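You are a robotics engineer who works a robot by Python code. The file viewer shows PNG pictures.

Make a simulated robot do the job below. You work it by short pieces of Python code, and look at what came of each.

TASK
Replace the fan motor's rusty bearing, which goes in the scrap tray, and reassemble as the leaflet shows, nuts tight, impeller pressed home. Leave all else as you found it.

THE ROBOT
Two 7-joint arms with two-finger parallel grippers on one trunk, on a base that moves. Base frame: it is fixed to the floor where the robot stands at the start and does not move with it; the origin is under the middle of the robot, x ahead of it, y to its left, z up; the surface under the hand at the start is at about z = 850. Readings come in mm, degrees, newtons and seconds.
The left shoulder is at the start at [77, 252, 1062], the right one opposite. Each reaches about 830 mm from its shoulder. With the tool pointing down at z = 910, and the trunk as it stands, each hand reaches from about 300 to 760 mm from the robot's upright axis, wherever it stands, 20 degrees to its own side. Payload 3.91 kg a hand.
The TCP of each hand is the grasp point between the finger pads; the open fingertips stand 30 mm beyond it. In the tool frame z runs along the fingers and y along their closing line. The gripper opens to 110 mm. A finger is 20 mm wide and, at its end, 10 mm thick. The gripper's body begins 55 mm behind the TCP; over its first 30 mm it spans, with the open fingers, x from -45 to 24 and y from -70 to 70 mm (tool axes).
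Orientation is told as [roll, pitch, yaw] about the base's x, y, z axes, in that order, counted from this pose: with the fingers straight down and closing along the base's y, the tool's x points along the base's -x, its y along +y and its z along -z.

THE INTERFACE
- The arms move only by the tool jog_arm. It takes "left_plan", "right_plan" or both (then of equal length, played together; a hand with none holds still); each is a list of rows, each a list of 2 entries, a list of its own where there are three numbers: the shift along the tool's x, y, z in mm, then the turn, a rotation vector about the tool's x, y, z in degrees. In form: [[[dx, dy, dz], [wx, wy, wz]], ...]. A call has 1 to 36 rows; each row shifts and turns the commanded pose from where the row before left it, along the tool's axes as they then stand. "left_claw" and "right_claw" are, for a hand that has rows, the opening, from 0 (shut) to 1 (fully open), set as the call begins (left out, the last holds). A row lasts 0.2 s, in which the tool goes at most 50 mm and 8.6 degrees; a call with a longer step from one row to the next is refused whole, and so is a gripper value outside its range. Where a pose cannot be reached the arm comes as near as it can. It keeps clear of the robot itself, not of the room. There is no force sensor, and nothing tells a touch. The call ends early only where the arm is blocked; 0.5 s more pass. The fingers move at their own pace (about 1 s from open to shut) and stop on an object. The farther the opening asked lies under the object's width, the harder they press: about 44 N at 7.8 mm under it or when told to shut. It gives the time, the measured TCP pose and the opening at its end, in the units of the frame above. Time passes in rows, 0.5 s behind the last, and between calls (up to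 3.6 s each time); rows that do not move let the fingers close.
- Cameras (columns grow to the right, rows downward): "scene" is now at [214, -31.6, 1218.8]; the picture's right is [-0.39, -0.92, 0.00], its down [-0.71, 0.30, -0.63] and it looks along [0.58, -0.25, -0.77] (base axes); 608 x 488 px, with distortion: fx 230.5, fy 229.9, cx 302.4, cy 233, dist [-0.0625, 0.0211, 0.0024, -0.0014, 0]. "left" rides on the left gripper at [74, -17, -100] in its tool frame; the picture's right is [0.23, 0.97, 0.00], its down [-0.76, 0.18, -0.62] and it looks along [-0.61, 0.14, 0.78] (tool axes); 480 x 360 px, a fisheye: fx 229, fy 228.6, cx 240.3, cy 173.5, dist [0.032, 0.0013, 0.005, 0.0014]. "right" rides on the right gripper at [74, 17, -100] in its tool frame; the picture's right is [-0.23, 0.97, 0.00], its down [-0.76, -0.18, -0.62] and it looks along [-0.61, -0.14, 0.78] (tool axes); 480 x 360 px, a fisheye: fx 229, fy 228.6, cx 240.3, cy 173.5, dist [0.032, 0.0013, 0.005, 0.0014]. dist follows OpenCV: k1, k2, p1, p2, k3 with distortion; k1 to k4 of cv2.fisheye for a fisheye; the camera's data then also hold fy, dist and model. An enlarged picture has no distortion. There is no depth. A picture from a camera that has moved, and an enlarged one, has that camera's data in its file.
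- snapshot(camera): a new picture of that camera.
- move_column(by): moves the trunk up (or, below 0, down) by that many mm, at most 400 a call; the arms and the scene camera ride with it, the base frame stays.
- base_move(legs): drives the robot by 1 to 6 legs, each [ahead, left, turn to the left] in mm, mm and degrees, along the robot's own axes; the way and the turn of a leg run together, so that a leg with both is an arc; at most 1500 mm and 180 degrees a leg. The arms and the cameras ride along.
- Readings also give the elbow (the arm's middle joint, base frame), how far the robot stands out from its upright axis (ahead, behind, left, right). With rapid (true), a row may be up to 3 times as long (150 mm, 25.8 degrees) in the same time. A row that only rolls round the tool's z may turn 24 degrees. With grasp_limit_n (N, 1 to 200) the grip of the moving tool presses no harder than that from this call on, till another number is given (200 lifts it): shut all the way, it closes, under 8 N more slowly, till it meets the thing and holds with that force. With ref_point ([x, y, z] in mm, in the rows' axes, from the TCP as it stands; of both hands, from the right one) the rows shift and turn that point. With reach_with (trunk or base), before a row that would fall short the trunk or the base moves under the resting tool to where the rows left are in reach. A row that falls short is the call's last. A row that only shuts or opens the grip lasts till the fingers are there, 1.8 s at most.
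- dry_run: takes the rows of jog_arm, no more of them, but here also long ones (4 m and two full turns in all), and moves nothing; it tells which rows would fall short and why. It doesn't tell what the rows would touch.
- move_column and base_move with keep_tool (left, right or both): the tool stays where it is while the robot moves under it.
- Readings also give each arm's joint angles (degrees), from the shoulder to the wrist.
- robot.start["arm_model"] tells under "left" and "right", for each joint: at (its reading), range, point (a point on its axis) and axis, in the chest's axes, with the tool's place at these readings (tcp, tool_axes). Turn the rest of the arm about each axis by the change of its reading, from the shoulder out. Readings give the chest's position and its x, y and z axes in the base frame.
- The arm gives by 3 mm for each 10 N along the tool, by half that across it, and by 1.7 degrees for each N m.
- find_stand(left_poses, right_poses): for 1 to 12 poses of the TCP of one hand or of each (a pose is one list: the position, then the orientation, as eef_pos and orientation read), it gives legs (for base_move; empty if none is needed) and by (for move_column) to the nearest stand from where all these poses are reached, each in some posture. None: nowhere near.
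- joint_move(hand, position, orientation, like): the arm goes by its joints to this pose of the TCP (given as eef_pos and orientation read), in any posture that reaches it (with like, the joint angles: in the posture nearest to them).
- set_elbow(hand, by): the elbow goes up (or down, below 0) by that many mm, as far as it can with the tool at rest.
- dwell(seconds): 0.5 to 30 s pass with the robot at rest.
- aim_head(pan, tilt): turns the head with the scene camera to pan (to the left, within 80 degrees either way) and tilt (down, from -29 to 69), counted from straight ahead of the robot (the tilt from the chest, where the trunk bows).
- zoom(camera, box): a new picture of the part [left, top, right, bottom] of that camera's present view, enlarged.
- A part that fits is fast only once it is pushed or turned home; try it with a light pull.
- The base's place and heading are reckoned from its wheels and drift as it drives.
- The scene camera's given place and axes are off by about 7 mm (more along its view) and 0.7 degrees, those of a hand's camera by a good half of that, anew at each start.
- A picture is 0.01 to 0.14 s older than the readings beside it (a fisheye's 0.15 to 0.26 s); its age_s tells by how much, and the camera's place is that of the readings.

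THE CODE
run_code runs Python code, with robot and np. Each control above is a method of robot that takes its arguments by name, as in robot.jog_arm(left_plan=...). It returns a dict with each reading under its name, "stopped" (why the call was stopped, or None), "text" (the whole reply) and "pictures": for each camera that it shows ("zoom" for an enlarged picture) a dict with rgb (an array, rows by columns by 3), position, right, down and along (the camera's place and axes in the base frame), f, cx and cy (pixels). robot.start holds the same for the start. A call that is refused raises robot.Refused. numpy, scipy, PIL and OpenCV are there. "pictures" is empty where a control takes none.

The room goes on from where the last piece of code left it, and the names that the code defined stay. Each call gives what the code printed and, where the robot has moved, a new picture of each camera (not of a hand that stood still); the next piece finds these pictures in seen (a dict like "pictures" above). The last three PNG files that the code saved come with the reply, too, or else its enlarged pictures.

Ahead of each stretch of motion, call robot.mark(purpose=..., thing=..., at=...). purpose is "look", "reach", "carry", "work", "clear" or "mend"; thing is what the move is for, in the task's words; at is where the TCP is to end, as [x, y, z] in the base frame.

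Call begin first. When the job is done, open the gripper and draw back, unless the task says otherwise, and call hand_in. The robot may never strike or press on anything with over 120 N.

Request:
begin()

```text
The code runs in /workdir/runs/start0.
clock: 0.0
left_eef_pos: [431.3, 22.4, 1009.9]
left_orientation: [0.0, 0.0, 0.0]
left_opening: 109.9
left_joint angles: [128.4, 15.7, -72.7, 103.3, -79.4, 106.9, -90.0]
left_elbow: [401.8, 314.5, 1105.5]
right_eef_pos: [375.1, -323.0, 1033.9]
right_orientation: [0.0, -0.1, 0.0]
right_opening: 109.9
right_joint angles: [21.6, 123.8, 27.9, 125.6, 125.3, -81.9, 44.6]
right_elbow: [141.0, -523.7, 1252.9]
trunk travel left (down, up): [-325.0, 189.0]
robot x, y, heading: [3.1, -3.1, 0.2]
stands out: [488.0, 311.0, 377.0, 601.0]
chest position: [59.4, -0.5, 1073.2]
chest axes: [[0.8457, 0.0, -0.5337], [0.0, 1.0, 0.0], [0.5337, 0.0, 0.8457]]
head pan, tilt: [-22.8, 50.6]
at 0 s; pictures: scene, right, left
```

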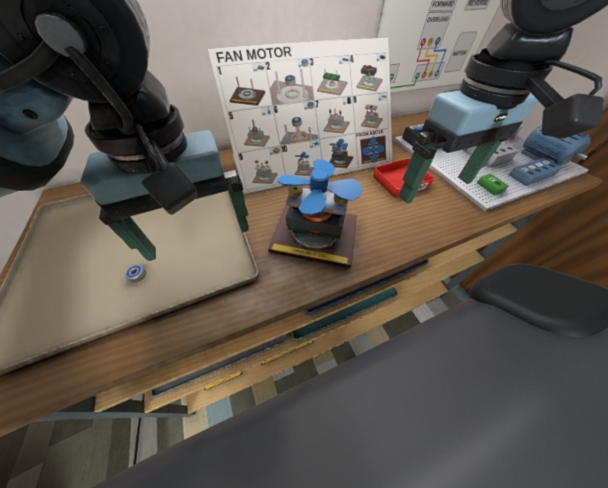

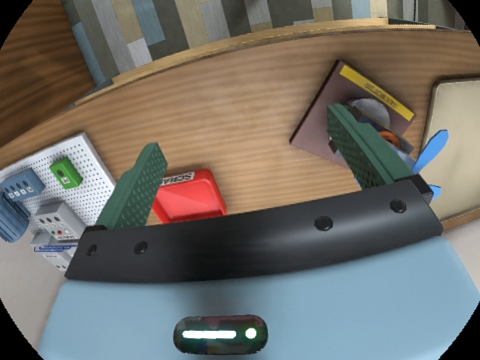

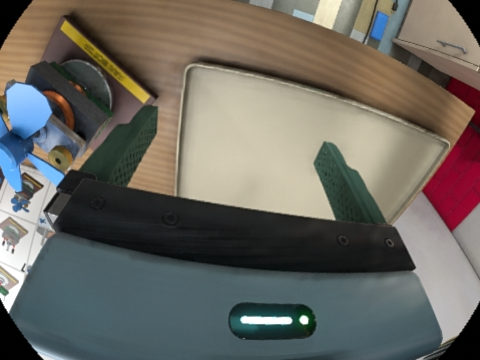

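```python
print(robot.start.keys())
for k,v in robot.start.items():
    if k not in('pictures',): print(k, v)
r=robot.zoom(camera='scene',box=[200,30,400,200])
print(r['text'])
p=r['pictures']['zoom']; print({k:v for k,v in p.items() if k!='rgb'}, p['rgb'].shape)
r=robot.zoom(camera='scene',box=[260,150,380,275])
```

```text
dict_keys(['stopped', 'text', 'clock', 'left_eef_pos', 'left_orientation', 'left_opening', 'left_joint angles', 'left_elbow', 'right_eef_pos', 'right_orientation', 'right_opening', 'right_joint angles', 'right_elbow', 'trunk travel left (down, up)', 'robot x, y, heading', 'stands out', 'chest position', 'chest axes', 'head pan, tilt', 'pictures', 'arm_model'])
stopped None
text clock: 0.0
left_eef_pos: [431.3, 22.4, 1009.9]
left_orientation: [0.0, 0.0, 0.0]
left_opening: 109.9
left_joint angles: [128.4, 15.7, -72.7, 103.3, -79.4, 106.9, -90.0]
left_elbow: [401.8, 314.5, 1105.5]
right_eef_pos: [375.1, -323.0, 1033.9]
right_orientation: [0.0, -0.1, 0.0]
right_opening: 109.9
right_joint angles: [21.6, 123.8, 27.9, 125.6, 125.3, -81.9, 44.6]
right_elbow: [141.0, -523.7, 1252.9]
trunk travel left (down, up): [-325.0, 189.0]
robot x, y, heading: [3.1, -3.1, 0.2]
stands out: [488.0, 311.0, 377.0, 601.0]
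chest position: [59.4, -0.5, 1073.2]
chest axes: [[0.8457, 0.0, -0.5337], [0.0, 1.0, 0.0], [0.5337, 0.0, 0.8457]]
head pan, tilt: [-22.8, 50.6]
clock 0.0
left_eef_pos [431.3, 22.4, 1009.9]
left_orientation [0.0, 0.0, 0.0]
left_opening 109.9
left_joint angles [128.4, 15.7, -72.7, 103.3, -79.4, 106.9, -90.0]
left_elbow [401.8, 314.5, 1105.5]
right_eef_pos [375.1, -323.0, 1033.9]
right_orientation [0.0, -0.1, 0.0]
right_opening 109.9
right_joint angles [21.6, 123.8, 27.9, 125.6, 125.3, -81.9, 44.6]
right_elbow [141.0, -523.7, 1252.9]
trunk travel left (down, up) [-325.0, 189.0]
robot x, y, heading [3.1, -3.1, 0.2]
stands out [488.0, 311.0, 377.0, 601.0]
chest position [59.4, -0.5, 1073.2]
chest axes [[0.8457, 0.0, -0.5337], [0.0, 1.0, 0.0], [0.5337, 0.0, 0.8457]]
head pan, tilt [-22.8, 50.6]
arm_model {'left': {'at': [128.44, 15.75, -72.7, 103.32, -79.45, 106.92, -89.99], 'range': [[-66.0, 170.0], [-23.0, 147.0], [-147.0, 147.0], [2.0, 144.0], [-164.0, 164.0], [-115.0, 115.0], [-172.0, 172.0]], 'point': [[20.0, 182.0, 0.0], [20.0, 252.0, 0.0], [95.3, 279.1, 59.7], [271.4, 314.8, 211.0], [278.2, 222.3, 255.3], [245.6, 22.4, 306.6], [275.0, 22.4, 260.1]], 'axis': [[0.0, -1.0, 0.0], [-0.6217, 0.0, 0.7833], [-0.7539, -0.2714, -0.5984], [0.6568, -0.2863, -0.6976], [0.1561, 0.9567, -0.2456], [0.8456, -0.0009, 0.5339], [-0.5339, 0.0001, 0.8456]], 'slides': [False, False, False, False, False, False, False], 'tcp': [347.0, 22.4, 145.9], 'tool_axes': [[-0.8456, 0.0006, -0.5339], [0.0006, 1.0, 0.0003], [0.5339, -0.0001, -0.8456]]}, 'right': {'at': [21.55, 123.82, 27.91, 125.58, 125.26, -81.89, 44.64], 'range': [[-66.0, 170.0], [-23.0, 147.0], [-147.0, 147.0], [2.0, 144.0], [-164.0, 164.0], [-115.0, 115.0], [-172.0, 172.0]], 'point': [[20.0, -182.0, 0.0], [20.0, -252.0, 0.0], [-0.4, -334.9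, 51.7], [-27.7, -520.7, 192.9], [45.2, -468.1, 242.7], [185.4, -322.8, 296.4], [214.8, -322.8, 249.9]], 'axis': [[0.0, -1.0, 0.0], [-0.9301, 0.0, -0.3673], [-0.2044, -0.8308, 0.5176], [-0.705, 0.4918, 0.5109], [0.6713, 0.6952, 0.257], [0.5938, -0.7119, 0.3748], [0.5338, 0.0001, -0.8456]], 'slides': [False, False, False, False, False, False, False], 'tcp': [286.8, -322.8, 135.7], 'tool_axes': [[-0.8456, 0.0005, -0.5338], [0.0004, 1.0, 0.0003], [0.5338, 0.0001, -0.8456]]}}
2.68 times; it has an f, cx and cy of its own
{'position': array([ 214. ,  -31.6, 1218.8]), 'right': array([-0.387 , -0.9221,  0.    ]), 'down': array([-0.7128,  0.2992, -0.6343]), 'along': array([ 0.5849, -0.2455, -0.7731]), 'f': 618.6, 'cx': 309.3, 'cy': 575.3, 'age_s': 0.02} (486, 608, 3)
at 0 s; pictures: 002_zoom.png, 003_zoom.png
```

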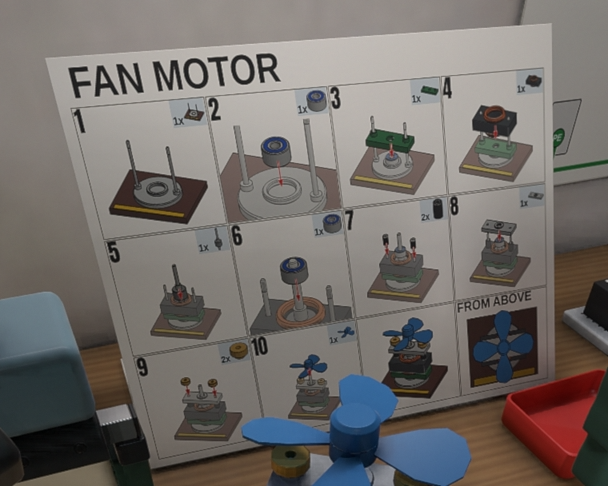

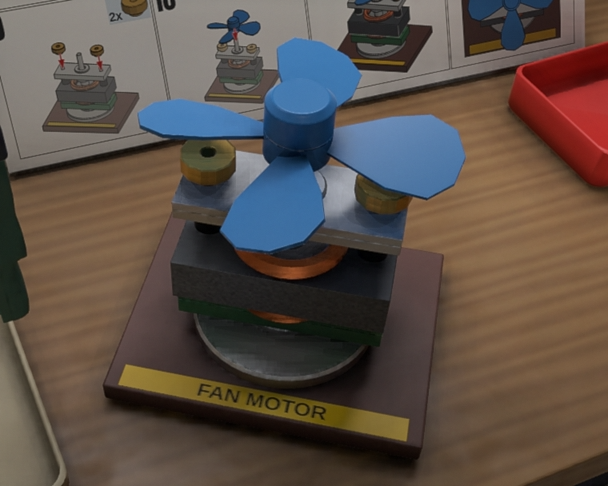

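```python
from PIL import Image
import cv2
def Z(cam,box,name=None,scale=1):
    r=robot.zoom(camera=cam,box=[float(b) for b in box]); p=r['pictures']['zoom']
    if name:
        im=Image.fromarray(p['rgb'])
        if scale!=1: im=im.resize((int(im.width*scale),int(im.height*scale)),Image.LANCZOS)
        im.save(name)
    return p
Z('scene',[212,55,312,135],'a.png',1.6)
Z('scene',[295,45,395,125],'b.png',1.6)
Z('scene',[225,110,325,195],'c.png',1.6)
```

```text
at 0 s; pictures: a.png, b.png, c.png
```

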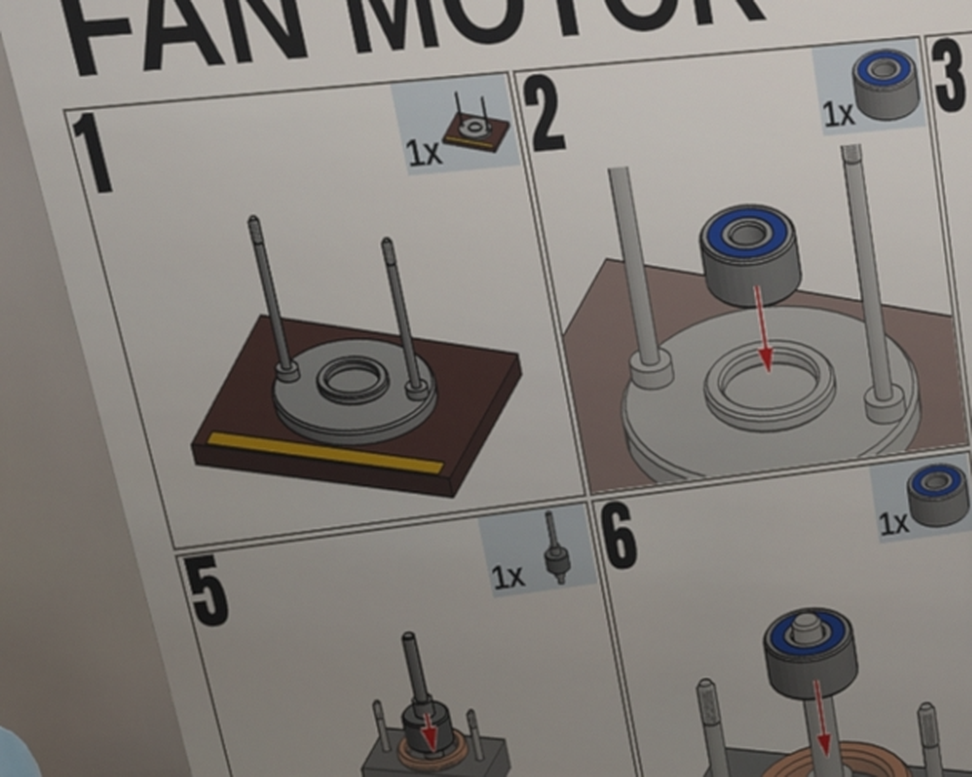

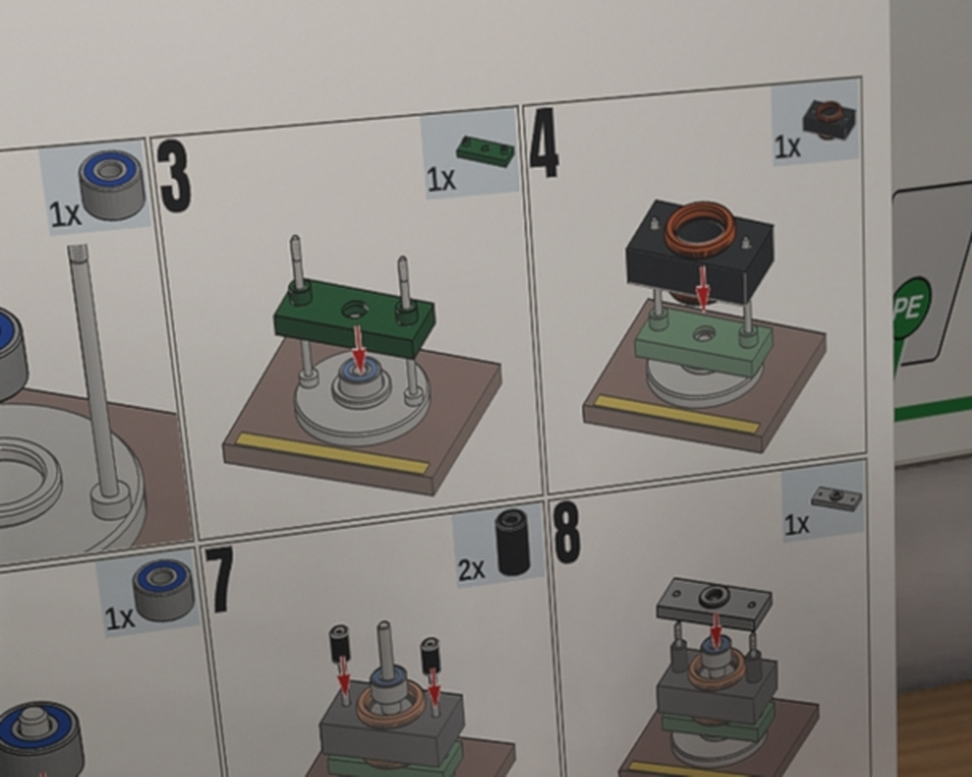

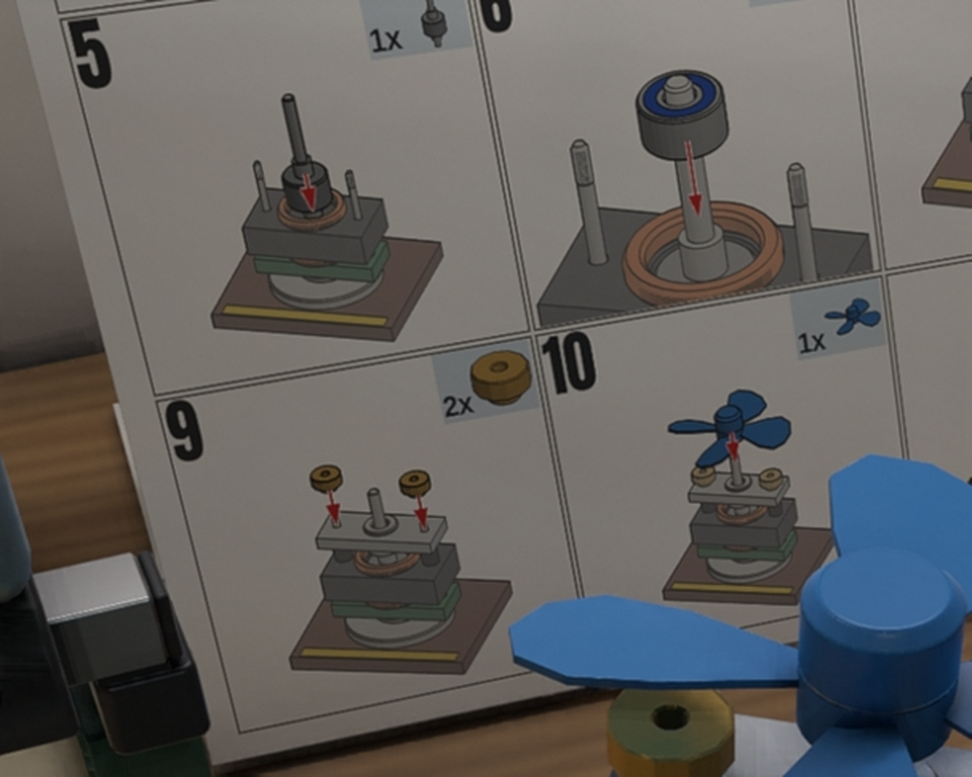

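```python
Z('scene',[300,95,400,175],'a.png',1.6)
Z('scene',[95,240,175,305],'b.png',1.2)
Z('scene',[360,140,460,220],'c.png',1.2)
```

```text
at 0 s; pictures: a.png, b.png, c.png
```

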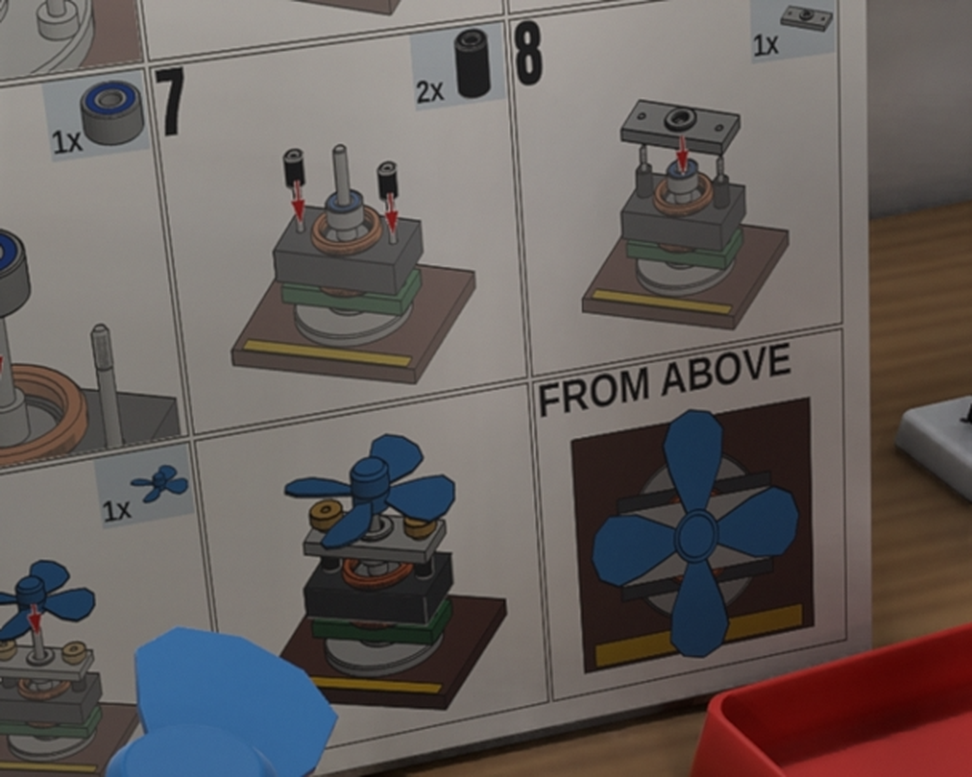

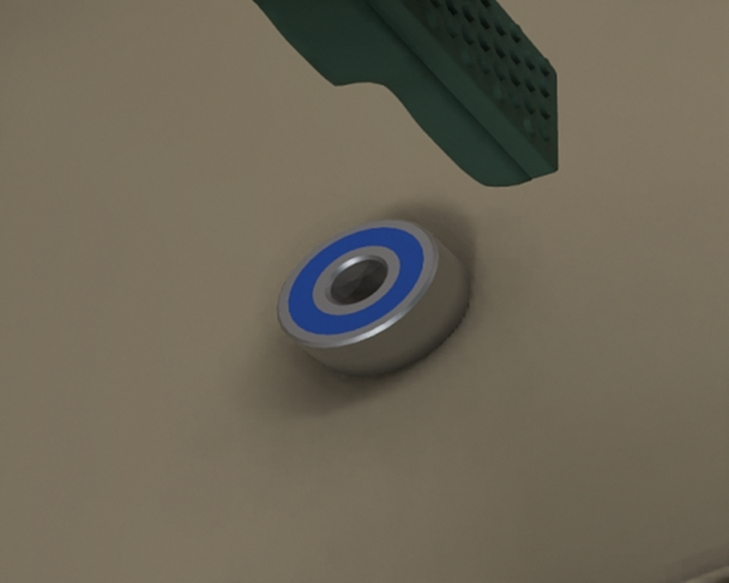

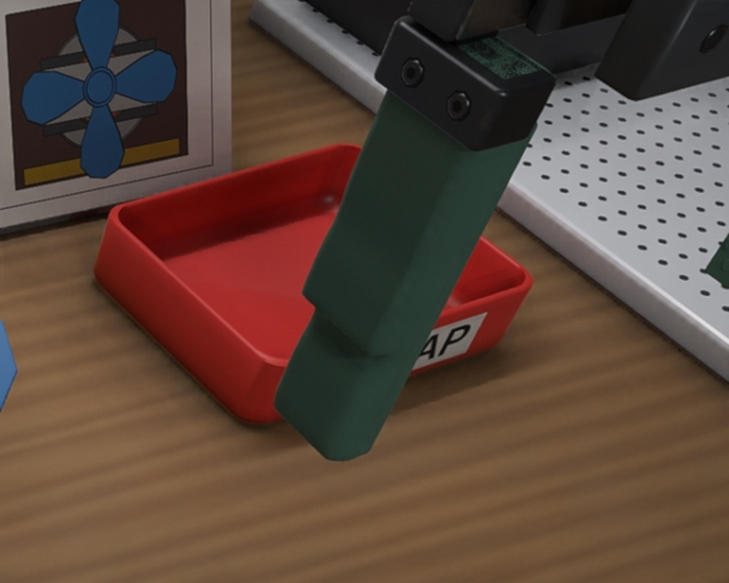

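```python
pl=Z('left',[0,10,170,200],'a.png',1.6)
pr=Z('right',[280,50,460,220],'b.png',1.6)
ps=Z('scene',[270,170,370,255],'c.png',1.6)
for p in (pl,pr,ps): print({k:v for k,v in p.items() if k!='rgb'}, p['rgb'].shape)
for c,p in robot.start['pictures'].items(): print(c,{k:v for k,v in p.items() if k!='rgb'})
```

```text
{'position': array([ 358.5,    5.2, 1110.5]), 'right': array([-0.2265,  0.974 ,  0.0012]), 'down': array([0.7634, 0.1767, 0.6213]), 'along': array([ 0.6049,  0.1417, -0.7836]), 'f': 206.8, 'cx': 443.4, 'cy': 443.4, 'age_s': 0.192} (480, 480, 3)
{'position': array([ 301.1, -304.4, 1134.4]), 'right': array([0.228 , 0.9736, 0.0014]), 'down': array([ 0.7608, -0.179 ,  0.6237]), 'along': array([ 0.6076, -0.1412, -0.7815]), 'f': 355.1, 'cx': -62.9, 'cy': 341.3, 'age_s': 0.173} (480, 480, 3)
{'position': array([ 214. ,  -31.6, 1218.8]), 'right': array([-0.387 , -0.9221,  0.    ]), 'down': array([-0.7128,  0.2992, -0.6343]), 'along': array([ 0.5849, -0.2455, -0.7731]), 'f': 1301.9, 'cx': 202.5, 'cy': 361.3, 'age_s': 0.02} (486, 608, 3)
scene {'position': array([ 214. ,  -31.6, 1218.8]), 'right': array([-0.387 , -0.9221,  0.    ]), 'down': array([-0.7128,  0.2992, -0.6343]), 'along': array([ 0.5849, -0.2455, -0.7731]), 'f': 230.5, 'cx': 302.4, 'cy': 233.0, 'fy': 229.9, 'dist': array([-0.0625,  0.0211,  0.0024, -0.0014,  0.    ]), 'model': 'radial', 'age_s': 0.02}
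right {'position': array([ 301.1, -304.4, 1134.4]), 'right': array([0.228 , 0.9736, 0.0014]), 'down': array([ 0.7608, -0.179 ,  0.6237]), 'along': array([ 0.6076, -0.1412, -0.7815]), 'f': 229.0, 'cx': 240.3, 'cy': 173.5, 'fy': 228.6, 'dist': array([0.032 , 0.0013, 0.005 , 0.0014]), 'model': 'fisheye', 'age_s': 0.173}
left {'position': array([ 358.5,    5.2, 1110.5]), 'right': array([-0.2265,  0.974 ,  0.0012]), 'down': array([0.7634, 0.1767, 0.6213]), 'along': array([ 0.6049,  0.1417, -0.7836]), 'f': 229.0, 'cx': 240.3, 'cy': 173.5, 'fy': 228.6, 'dist': array([0.032 , 0.0013, 0.005 , 0.0014]), 'model': 'fisheye', 'age_s': 0.192}
at 0 s; pictures: a.png, b.png, c.png
```

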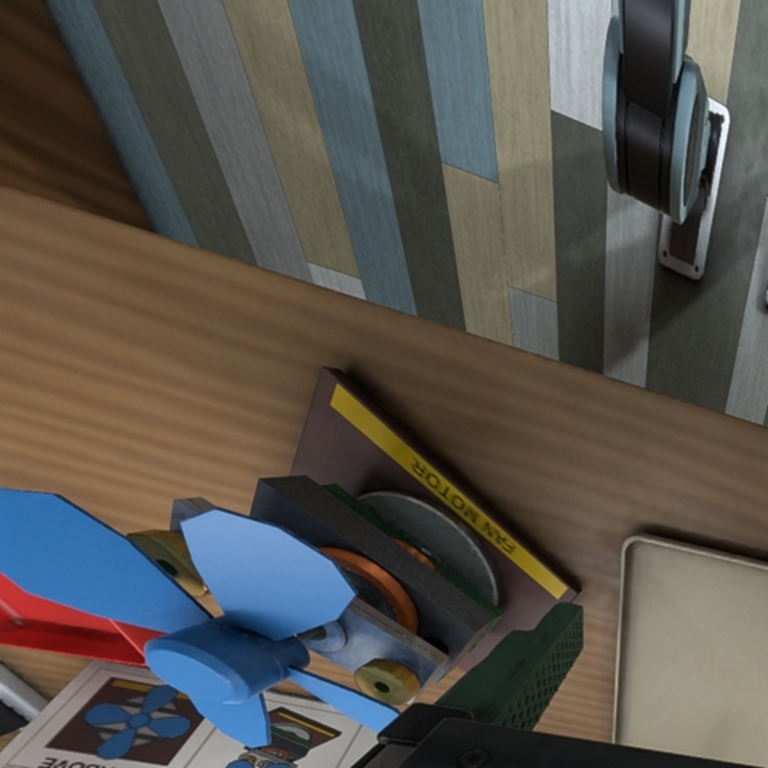

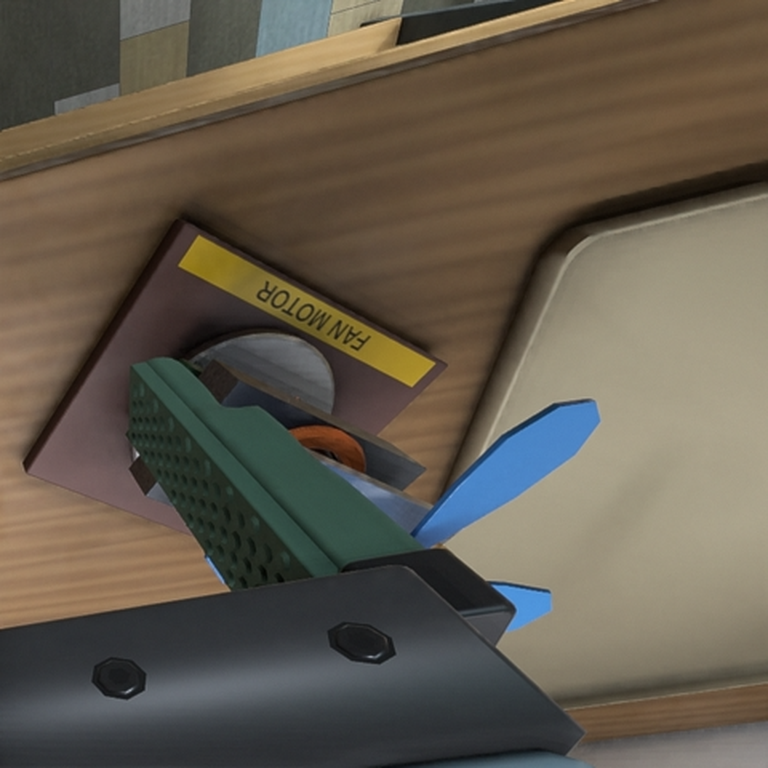

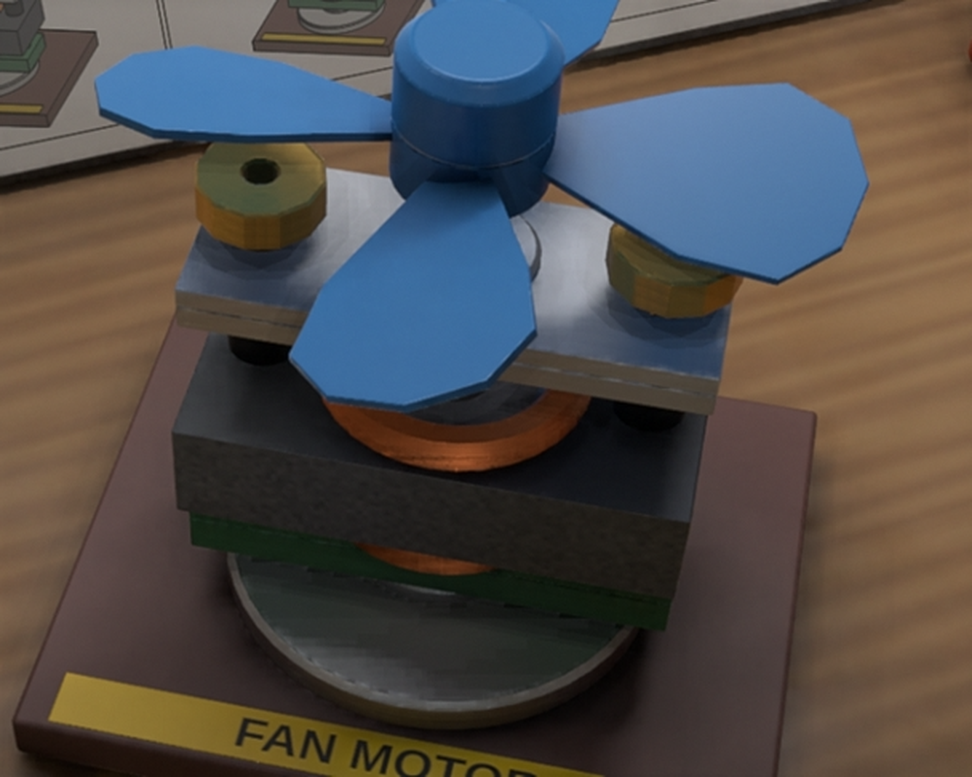

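```python
from scipy.spatial.transform import Rotation as Rot
from scipy.optimize import least_squares
from PIL import ImageDraw
np.set_printoptions(precision=2,suppress=True,linewidth=160)
PICS={}
def Z(cam,box,name,scale=1.6,save=True):
    r=robot.zoom(camera=cam,box=[float(b) for b in box]); p=dict(r['pictures']['zoom'])
    im=Image.fromarray(p['rgb'])
    if scale!=1:
        W,H=int(round(im.width*scale)),int(round(im.height*scale))
        sx=W/im.width; sy=H/im.height
        im=im.resize((W,H),Image.LANCZOS)
        p['f']=p['f']*sx; p['cx']=(p['cx']+.5)*sx-.5; p['cy']=(p['cy']+.5)*sy-.5
        p['rgb']=np.array(im)
    p['cam']=cam
    PICS[name]=p
    if save: im.save(name+'.png')
    return p
def Rc(p): 
    M=np.array([p['right'],p['down'],p['along']],float)
    U,S,Vt=np.linalg.svd(M); return U@Vt
def proj(p,X):
    X=np.asarray(X,float); one=X.ndim==1; X=np.atleast_2d(X)
    c=(X-p['position'])@Rc(p).T
    m=p.get('model')
    if m=='fisheye':
        r=np.hypot(c[:,0],c[:,1])+1e-12; th=np.arctan2(r,c[:,2]); k=p['dist']
        td=th*(1+k[0]*th**2+k[1]*th**4+k[2]*th**6+k[3]*th**8)
        u=np.c_[p['f']*td*c[:,0]/r+p['cx'],p['fy']*td*c[:,1]/r+p['cy']]
    elif m=='radial':
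        x=c[:,0]/c[:,2];y=c[:,1]/c[:,2];k=p['dist'];r2=x*x+y*y
        d=1+k[0]*r2+k[1]*r2**2+k[4]*r2**3
        xd=x*d+2*k[2]*x*y+k[3]*(r2+2*x*x); yd=y*d+k[2]*(r2+2*y*y)+2*k[3]*x*y
        u=np.c_[p['f']*xd+p['cx'],p['fy']*yd+p['cy']]
    else:
        u=np.c_[p['f']*c[:,0]/c[:,2]+p['cx'],p['f']*c[:,1]/c[:,2]+p['cy']]
    return u[0] if one else u
def ray(p,uv):
    m=p.get('model'); u,v=uv
    if m=='fisheye':
        x=(u-p['cx'])/p['f'];y=(v-p['cy'])/p['fy'];td=np.hypot(x,y)+1e-12;k=p['dist'];th=td
        for i in range(20): th=td/(1+k[0]*th**2+k[1]*th**4+k[2]*th**6+k[3]*th**8)
        d=np.array([np.sin(th)*x/td,np.sin(th)*y/td,np.cos(th)])
    elif m=='radial':
        K=np.array([[p['f'],0,p['cx']],[0,p['fy'],p['cy']],[0,0,1]])
        q=cv2.undistortPoints(np.array([[[u,v]]],float),K,np.array(p['dist']))[0,0]; d=np.r_[q,1]
    else: d=np.array([(u-p['cx'])/p['f'],(v-p['cy'])/p['f'],1])
    d=Rc(p).T@d; return d/np.linalg.norm(d)
def onz(p,uv,z):
    d=ray(p,uv); return p['position']+d*(z-p['position'][2])/d[2]
def tri(*obs):
    A=np.zeros((3,3));b=np.zeros(3)
    for p,uv in obs:
        d=ray(p,uv);M=np.eye(3)-np.outer(d,d);A+=M;b+=M@p['position']
    X=np.linalg.solve(A,b)
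    e=[np.linalg.norm(np.cross(X-p['position'],ray(p,uv))) for p,uv in obs]
    return X,np.array(e)
L0=Z('left',[0,10,170,200],'L0',save=False)
R0=Z('right',[280,50,460,220],'R0',save=False)
S0=Z('scene',[260,150,380,275],'S0',scale=1,save=False)
S1=Z('scene',[270,170,370,255],'S1',save=False)
print('label FL near',tri((S0,(119,386)),(L0,(566,587)),(R0,(434,364))))
print('label FL far',tri((S0,(126,366)),(L0,(558,600)),(R0,(413,386))))
print('label FR near',tri((S0,(407,440)),(L0,(337,384)),(R0,(196,236))))
print('label FR far',tri((S0,(408,419)),(L0,(331,405)),(R0,(178,266))))
print('base BR',tri((S0,(444,254)),(R0,(25,466))))
print('nut L top',tri((S1,(260,171)),(L0,(381,685))))
print('hub top',tri((S1,(478,40)),(L0,(188,672))))
S=robot.start['pictures']['scene']
for n,uv in dict(bear=(135,271),trayFR=(258,276),trayBL=(38,203),scrapBL=(375,166),scrapFL=(396,189),scrapFR=(432,178)).items(): print(n,onz(S,uv,855))
```

```text
label FL near (array([460.12, -76.98, 868.91]), array([3.9 , 1.59, 2.42]))
label FL far (array([470.54, -83.34, 868.86]), array([3.55, 0.83, 2.77]))
label FR near (array([ 378.98, -191.41,  867.08]), array([5.47, 1.58, 4.05]))
label FR far (array([ 389.09, -197.96,  867.1 ]), array([5.42, 1.78, 3.84]))
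base BR (array([ 480.09, -272.29,  860.83]), array([5., 5.]))
nut L top (array([ 487.61, -134.02,  974.77]), array([2.22, 2.22]))
hub top (array([ 464.52, -164.25, 1009.86]), array([2.27, 2.27]))
bear [525.46 171.8  855.  ]
trayFR [428.55 -36.23 855.  ]
trayBL [824.44 402.55 855.  ]
scrapBL [ 631.69 -422.25  855.  ]
scrapFL [ 529.92 -414.55  855.  ]
scrapFR [ 530.72 -533.34  855.  ]
at 0 s; pictures: 014_zoom.png, 015_zoom.png, 016_zoom.png
```

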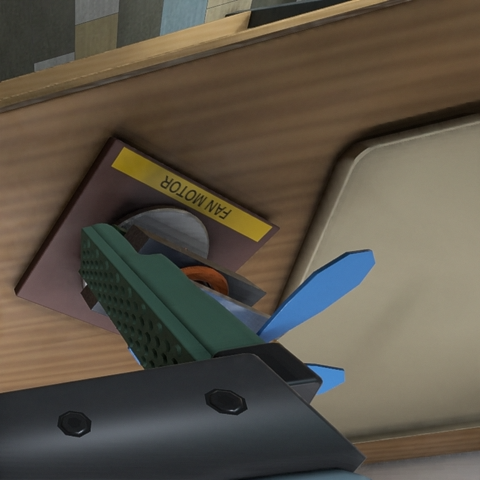

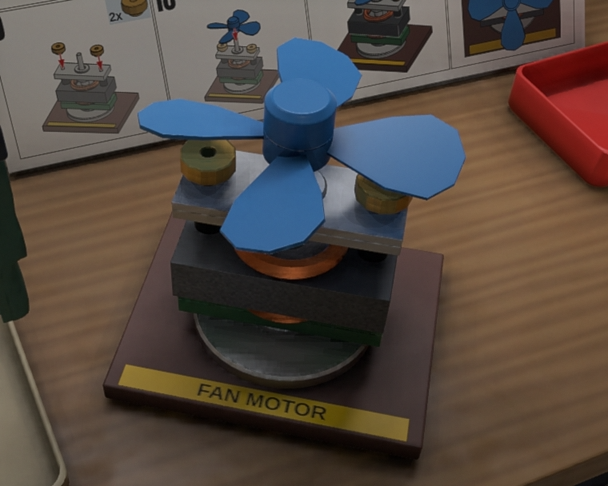

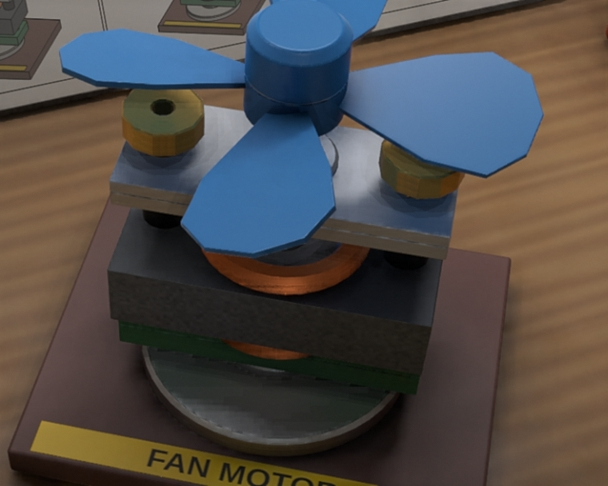

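```python
FR=Z('scene',[385,110,515,215],'FR')
FL=Z('scene',[80,160,260,280],'FL')
HL=Z('left',[60,60,420,260],'HL',scale=2)
r=robot.snapshot(camera='left'); print(r['text'], {k:v for k,v in r['pictures']['left'].items() if k!='rgb'})
```

```text
taken {'position': array([ 358.5,    5.2, 1110.5]), 'right': array([-0.23,  0.97,  0.  ]), 'down': array([0.76, 0.18, 0.62]), 'along': array([ 0.6 ,  0.14, -0.78]), 'f': 229.0, 'cx': 240.3, 'cy': 173.5, 'fy': 228.6, 'dist': array([0.03, 0.  , 0.01, 0.  ]), 'model': 'fisheye', 'age_s': 0.192}
at 0 s; pictures: FR.png, FL.png, HL.png
```

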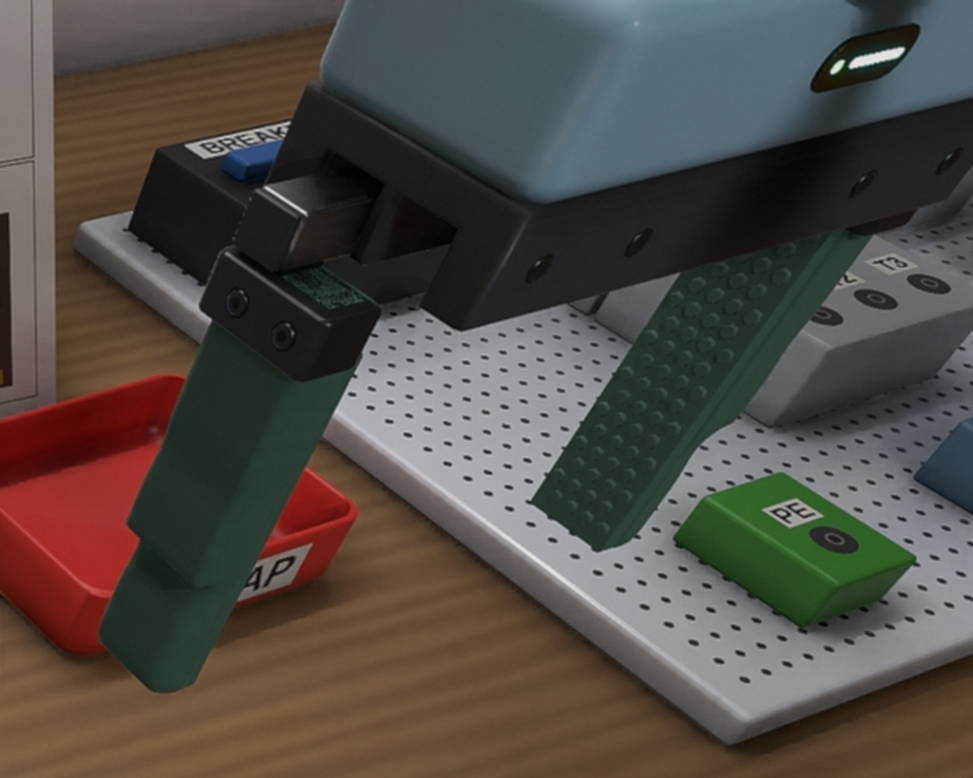

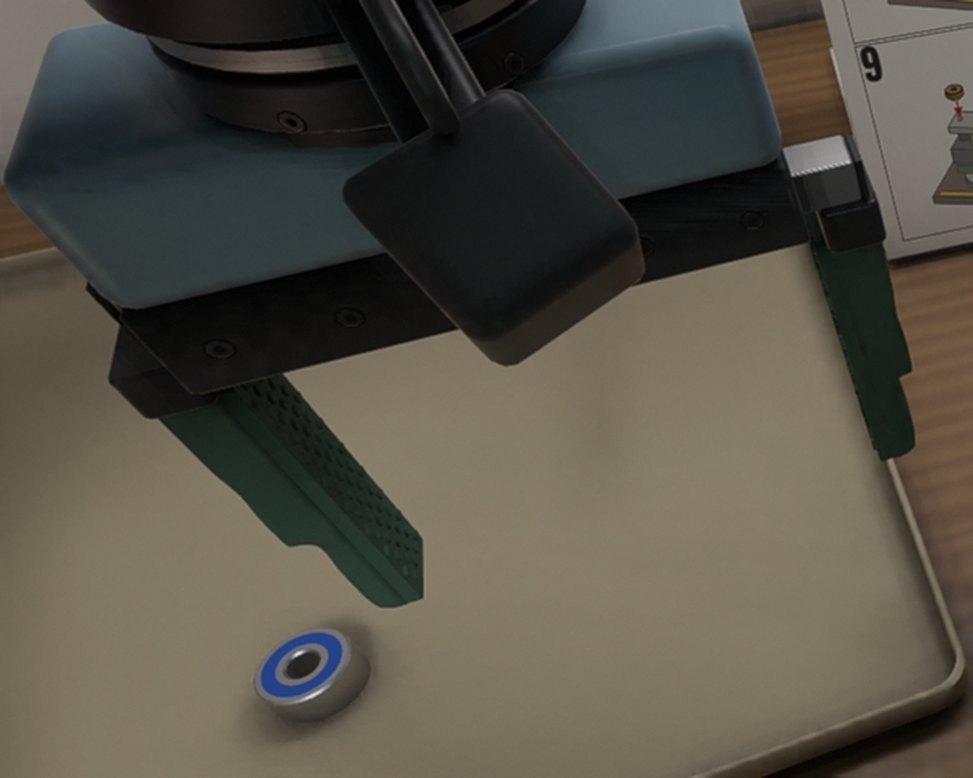

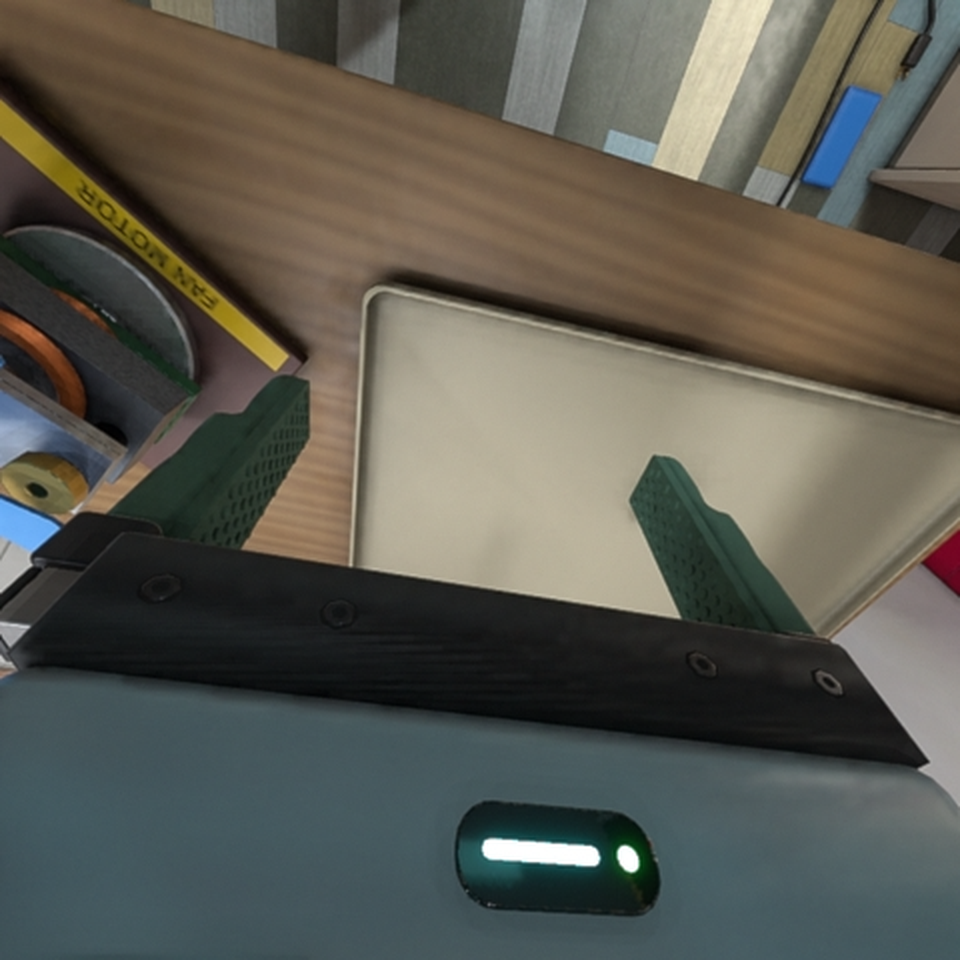

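```python
R00=np.diag([-1.,1,-1])
def Rt(o): return Rot.from_euler('xyz',o,degrees=True).as_matrix()@R00
def ori(R): return Rot.from_matrix(R@R00.T).as_euler('xyz',degrees=True)
ST=dict(robot.start)
def tool(h,st=None):
    st=st or ST
    return np.array(st[h+'_eef_pos'],float),Rt(st[h+'_orientation'])
def finger_lines(h,st=None):
    st=st or ST
    t,R=tool(h,st); w=st[h+'_opening']/2; L=[]
    for s in(1,-1):
        q=np.array([[10,s*w,30],[-10,s*w,30],[-10,s*(w+10),30],[10,s*(w+10),30],[10,s*w,30]])
        L.append(t+q@R.T)
        for x in(10,-10):
            L.append(t+np.array([[x,s*w,30],[x,s*w,-40]])@R.T)
        L.append(t+np.array([[10,s*w,0],[-10,s*w,0]])@R.T)
    return L
def show(p,lines=(),pts=(),name='o',crop=None,k=1,col=(255,0,0)):
    im=Image.fromarray(p['rgb']); x0=y0=0
    if crop: x0,y0=crop[:2]; im=im.crop(crop)
    if k!=1: im=im.resize((int(im.width*k),int(im.height*k)),Image.BICUBIC)
    d=ImageDraw.Draw(im)
    T=lambda u:((u-[x0,y0]+.5)*k-.5)
    for l in lines:
        l=np.asarray(l,float)
        if p.get('model'):
            l=np.vstack([np.linspace(a,b,6) for a,b in zip(l[:-1],l[1:])])
        d.line([tuple(x) for x in T(proj(p,l))],fill=col,width=1)
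    for X in pts:
        u=T(proj(p,X)); d.line([(u[0]-5,u[1]),(u[0]+5,u[1])],fill=(255,255,0)); d.line([(u[0],u[1]-5),(u[0],u[1]+5)],fill=(255,255,0))
    im.save(name+'.png')
HR=Z('right',[60,60,420,260],'HR',scale=2,save=False)
show(FR,finger_lines('right'),name='a'); show(HL,finger_lines('left'),name='b'); show(HR,finger_lines('right'),name='c')
```

```text
at 0 s; pictures: a.png, b.png, c.png
```

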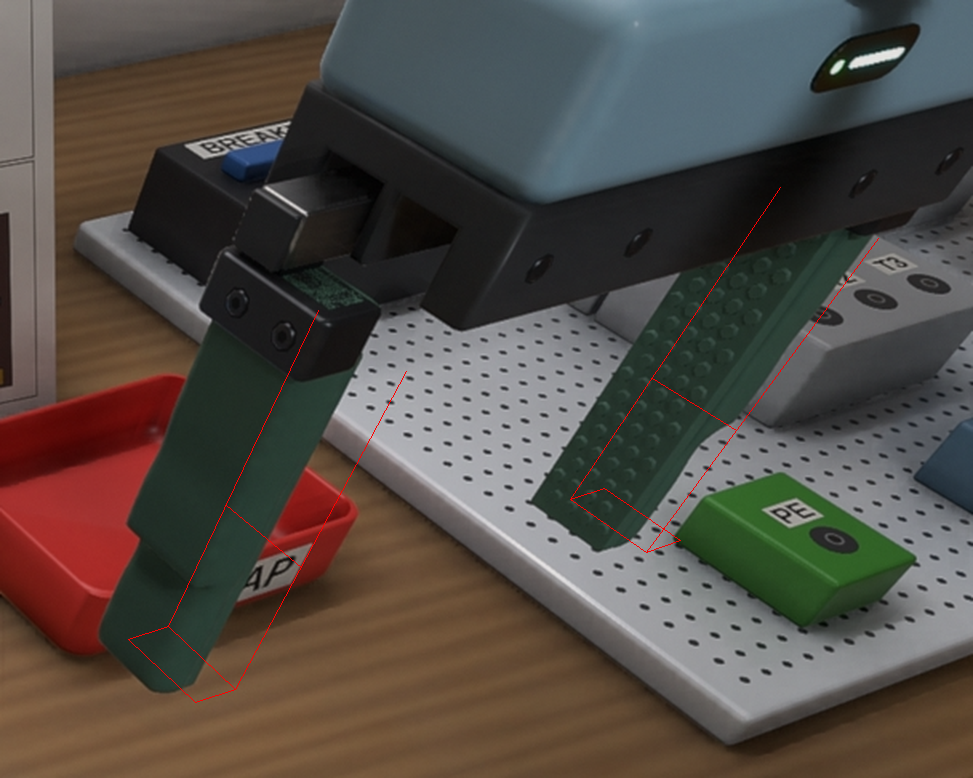

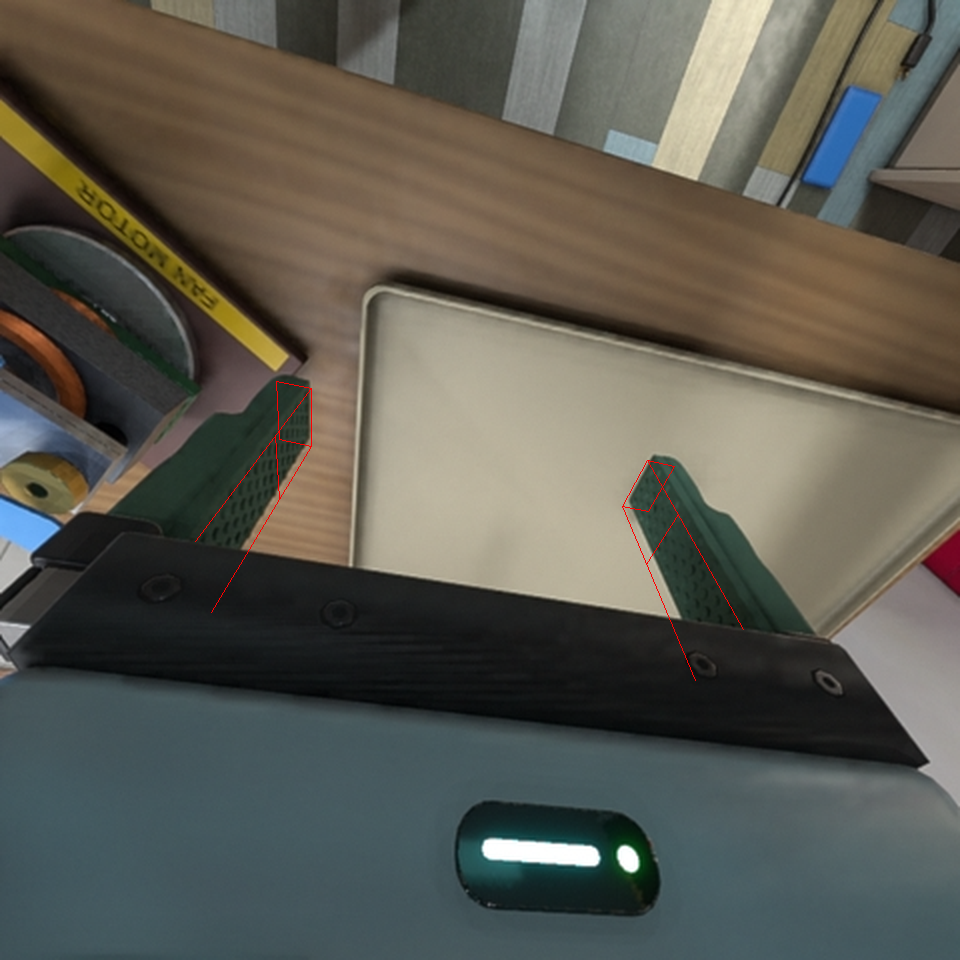

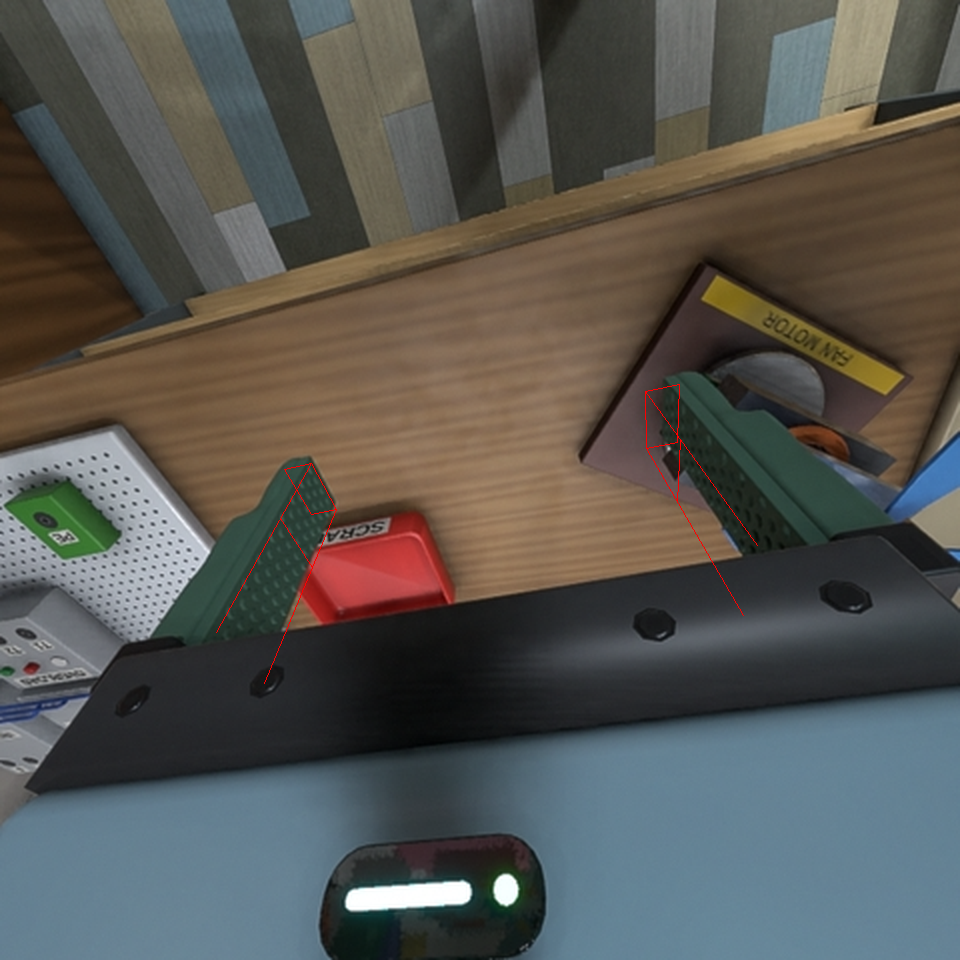

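```python
def Zq(cam,c,half,name,size=480):
    p=Z(cam,[c[0]-half,c[1]-half,c[0]+half,c[1]+half],name,scale=1,save=False); return p
def sheet(names,out,cols=2,grid=50):
    ims=[]
    for n in names:
        im=Image.fromarray(PICS[n]['rgb']).copy(); 
        a=np.array(im).astype(float); a=255*(a/255)**0.7; im=Image.fromarray(a.astype(np.uint8))
        d=ImageDraw.Draw(im)
        for x in range(0,im.width,grid):
            d.line([(x,0),(x,6)],fill=(255,255,0)); 
            if x%100==0 and x: d.text((x+2,6),str(x),fill=(255,255,0))
        for y in range(0,im.height,grid):
            d.line([(0,y),(6,y)],fill=(255,255,0)); 
            if y%100==0 and y: d.text((8,y-4),str(y),fill=(255,255,0))
        d.text((10,10),n,fill=(255,0,255)); ims.append(im)
    W=500;H=500
    if max(i.width for i in ims)>500: W=610
    rows=(len(ims)+cols-1)//cols
    S=Image.new('RGB',(W*cols,H*rows))
    for i,im in enumerate(ims): S.paste(im,((i%cols)*W,(i//cols)*H))
    S.save(out+'.png')
Zq('left',(145,128),36,'lt1');Zq('left',(328,160),36,'lt2');Zq('left',(135,210),50,'ls1');Zq('left',(366,240),40,'ls2')
sheet(['lt1','lt2','ls1','ls2'],'a')
Zq('right',(152,162),36,'rt1');Zq('right',(340,125),36,'rt2');Zq('right',(116,248),40,'rs1');Zq('right',(362,214),50,'rs2')
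sheet(['rt1','rt2','rs1','rs2'],'b')
for n in ['lt1','lt2','ls1','ls2','rt1','rt2','rs1','rs2']: print(n,PICS[n]['f'],PICS[n]['cx'],PICS[n]['cy'],PICS[n]['rgb'].shape)
```

```text
lt1 1193.8 795.2 512.4 (480, 480, 3)
lt2 1288.4 -296.2 325.5 (480, 480, 3)
ls1 819.2 681.5 77.8 (480, 480, 3)
ls2 880.9 -345.7 -79.5 (480, 480, 3)
rt1 1286.5 778.2 312.7 (480, 480, 3)
rt2 1166.8 -332.8 525.8 (480, 480, 3)
rs1 870.4 816.5 -114.3 (480, 480, 3)
rs2 750.6 -242.5 67.9 (480, 480, 3)
at 0 s; pictures: a.png, b.png
```

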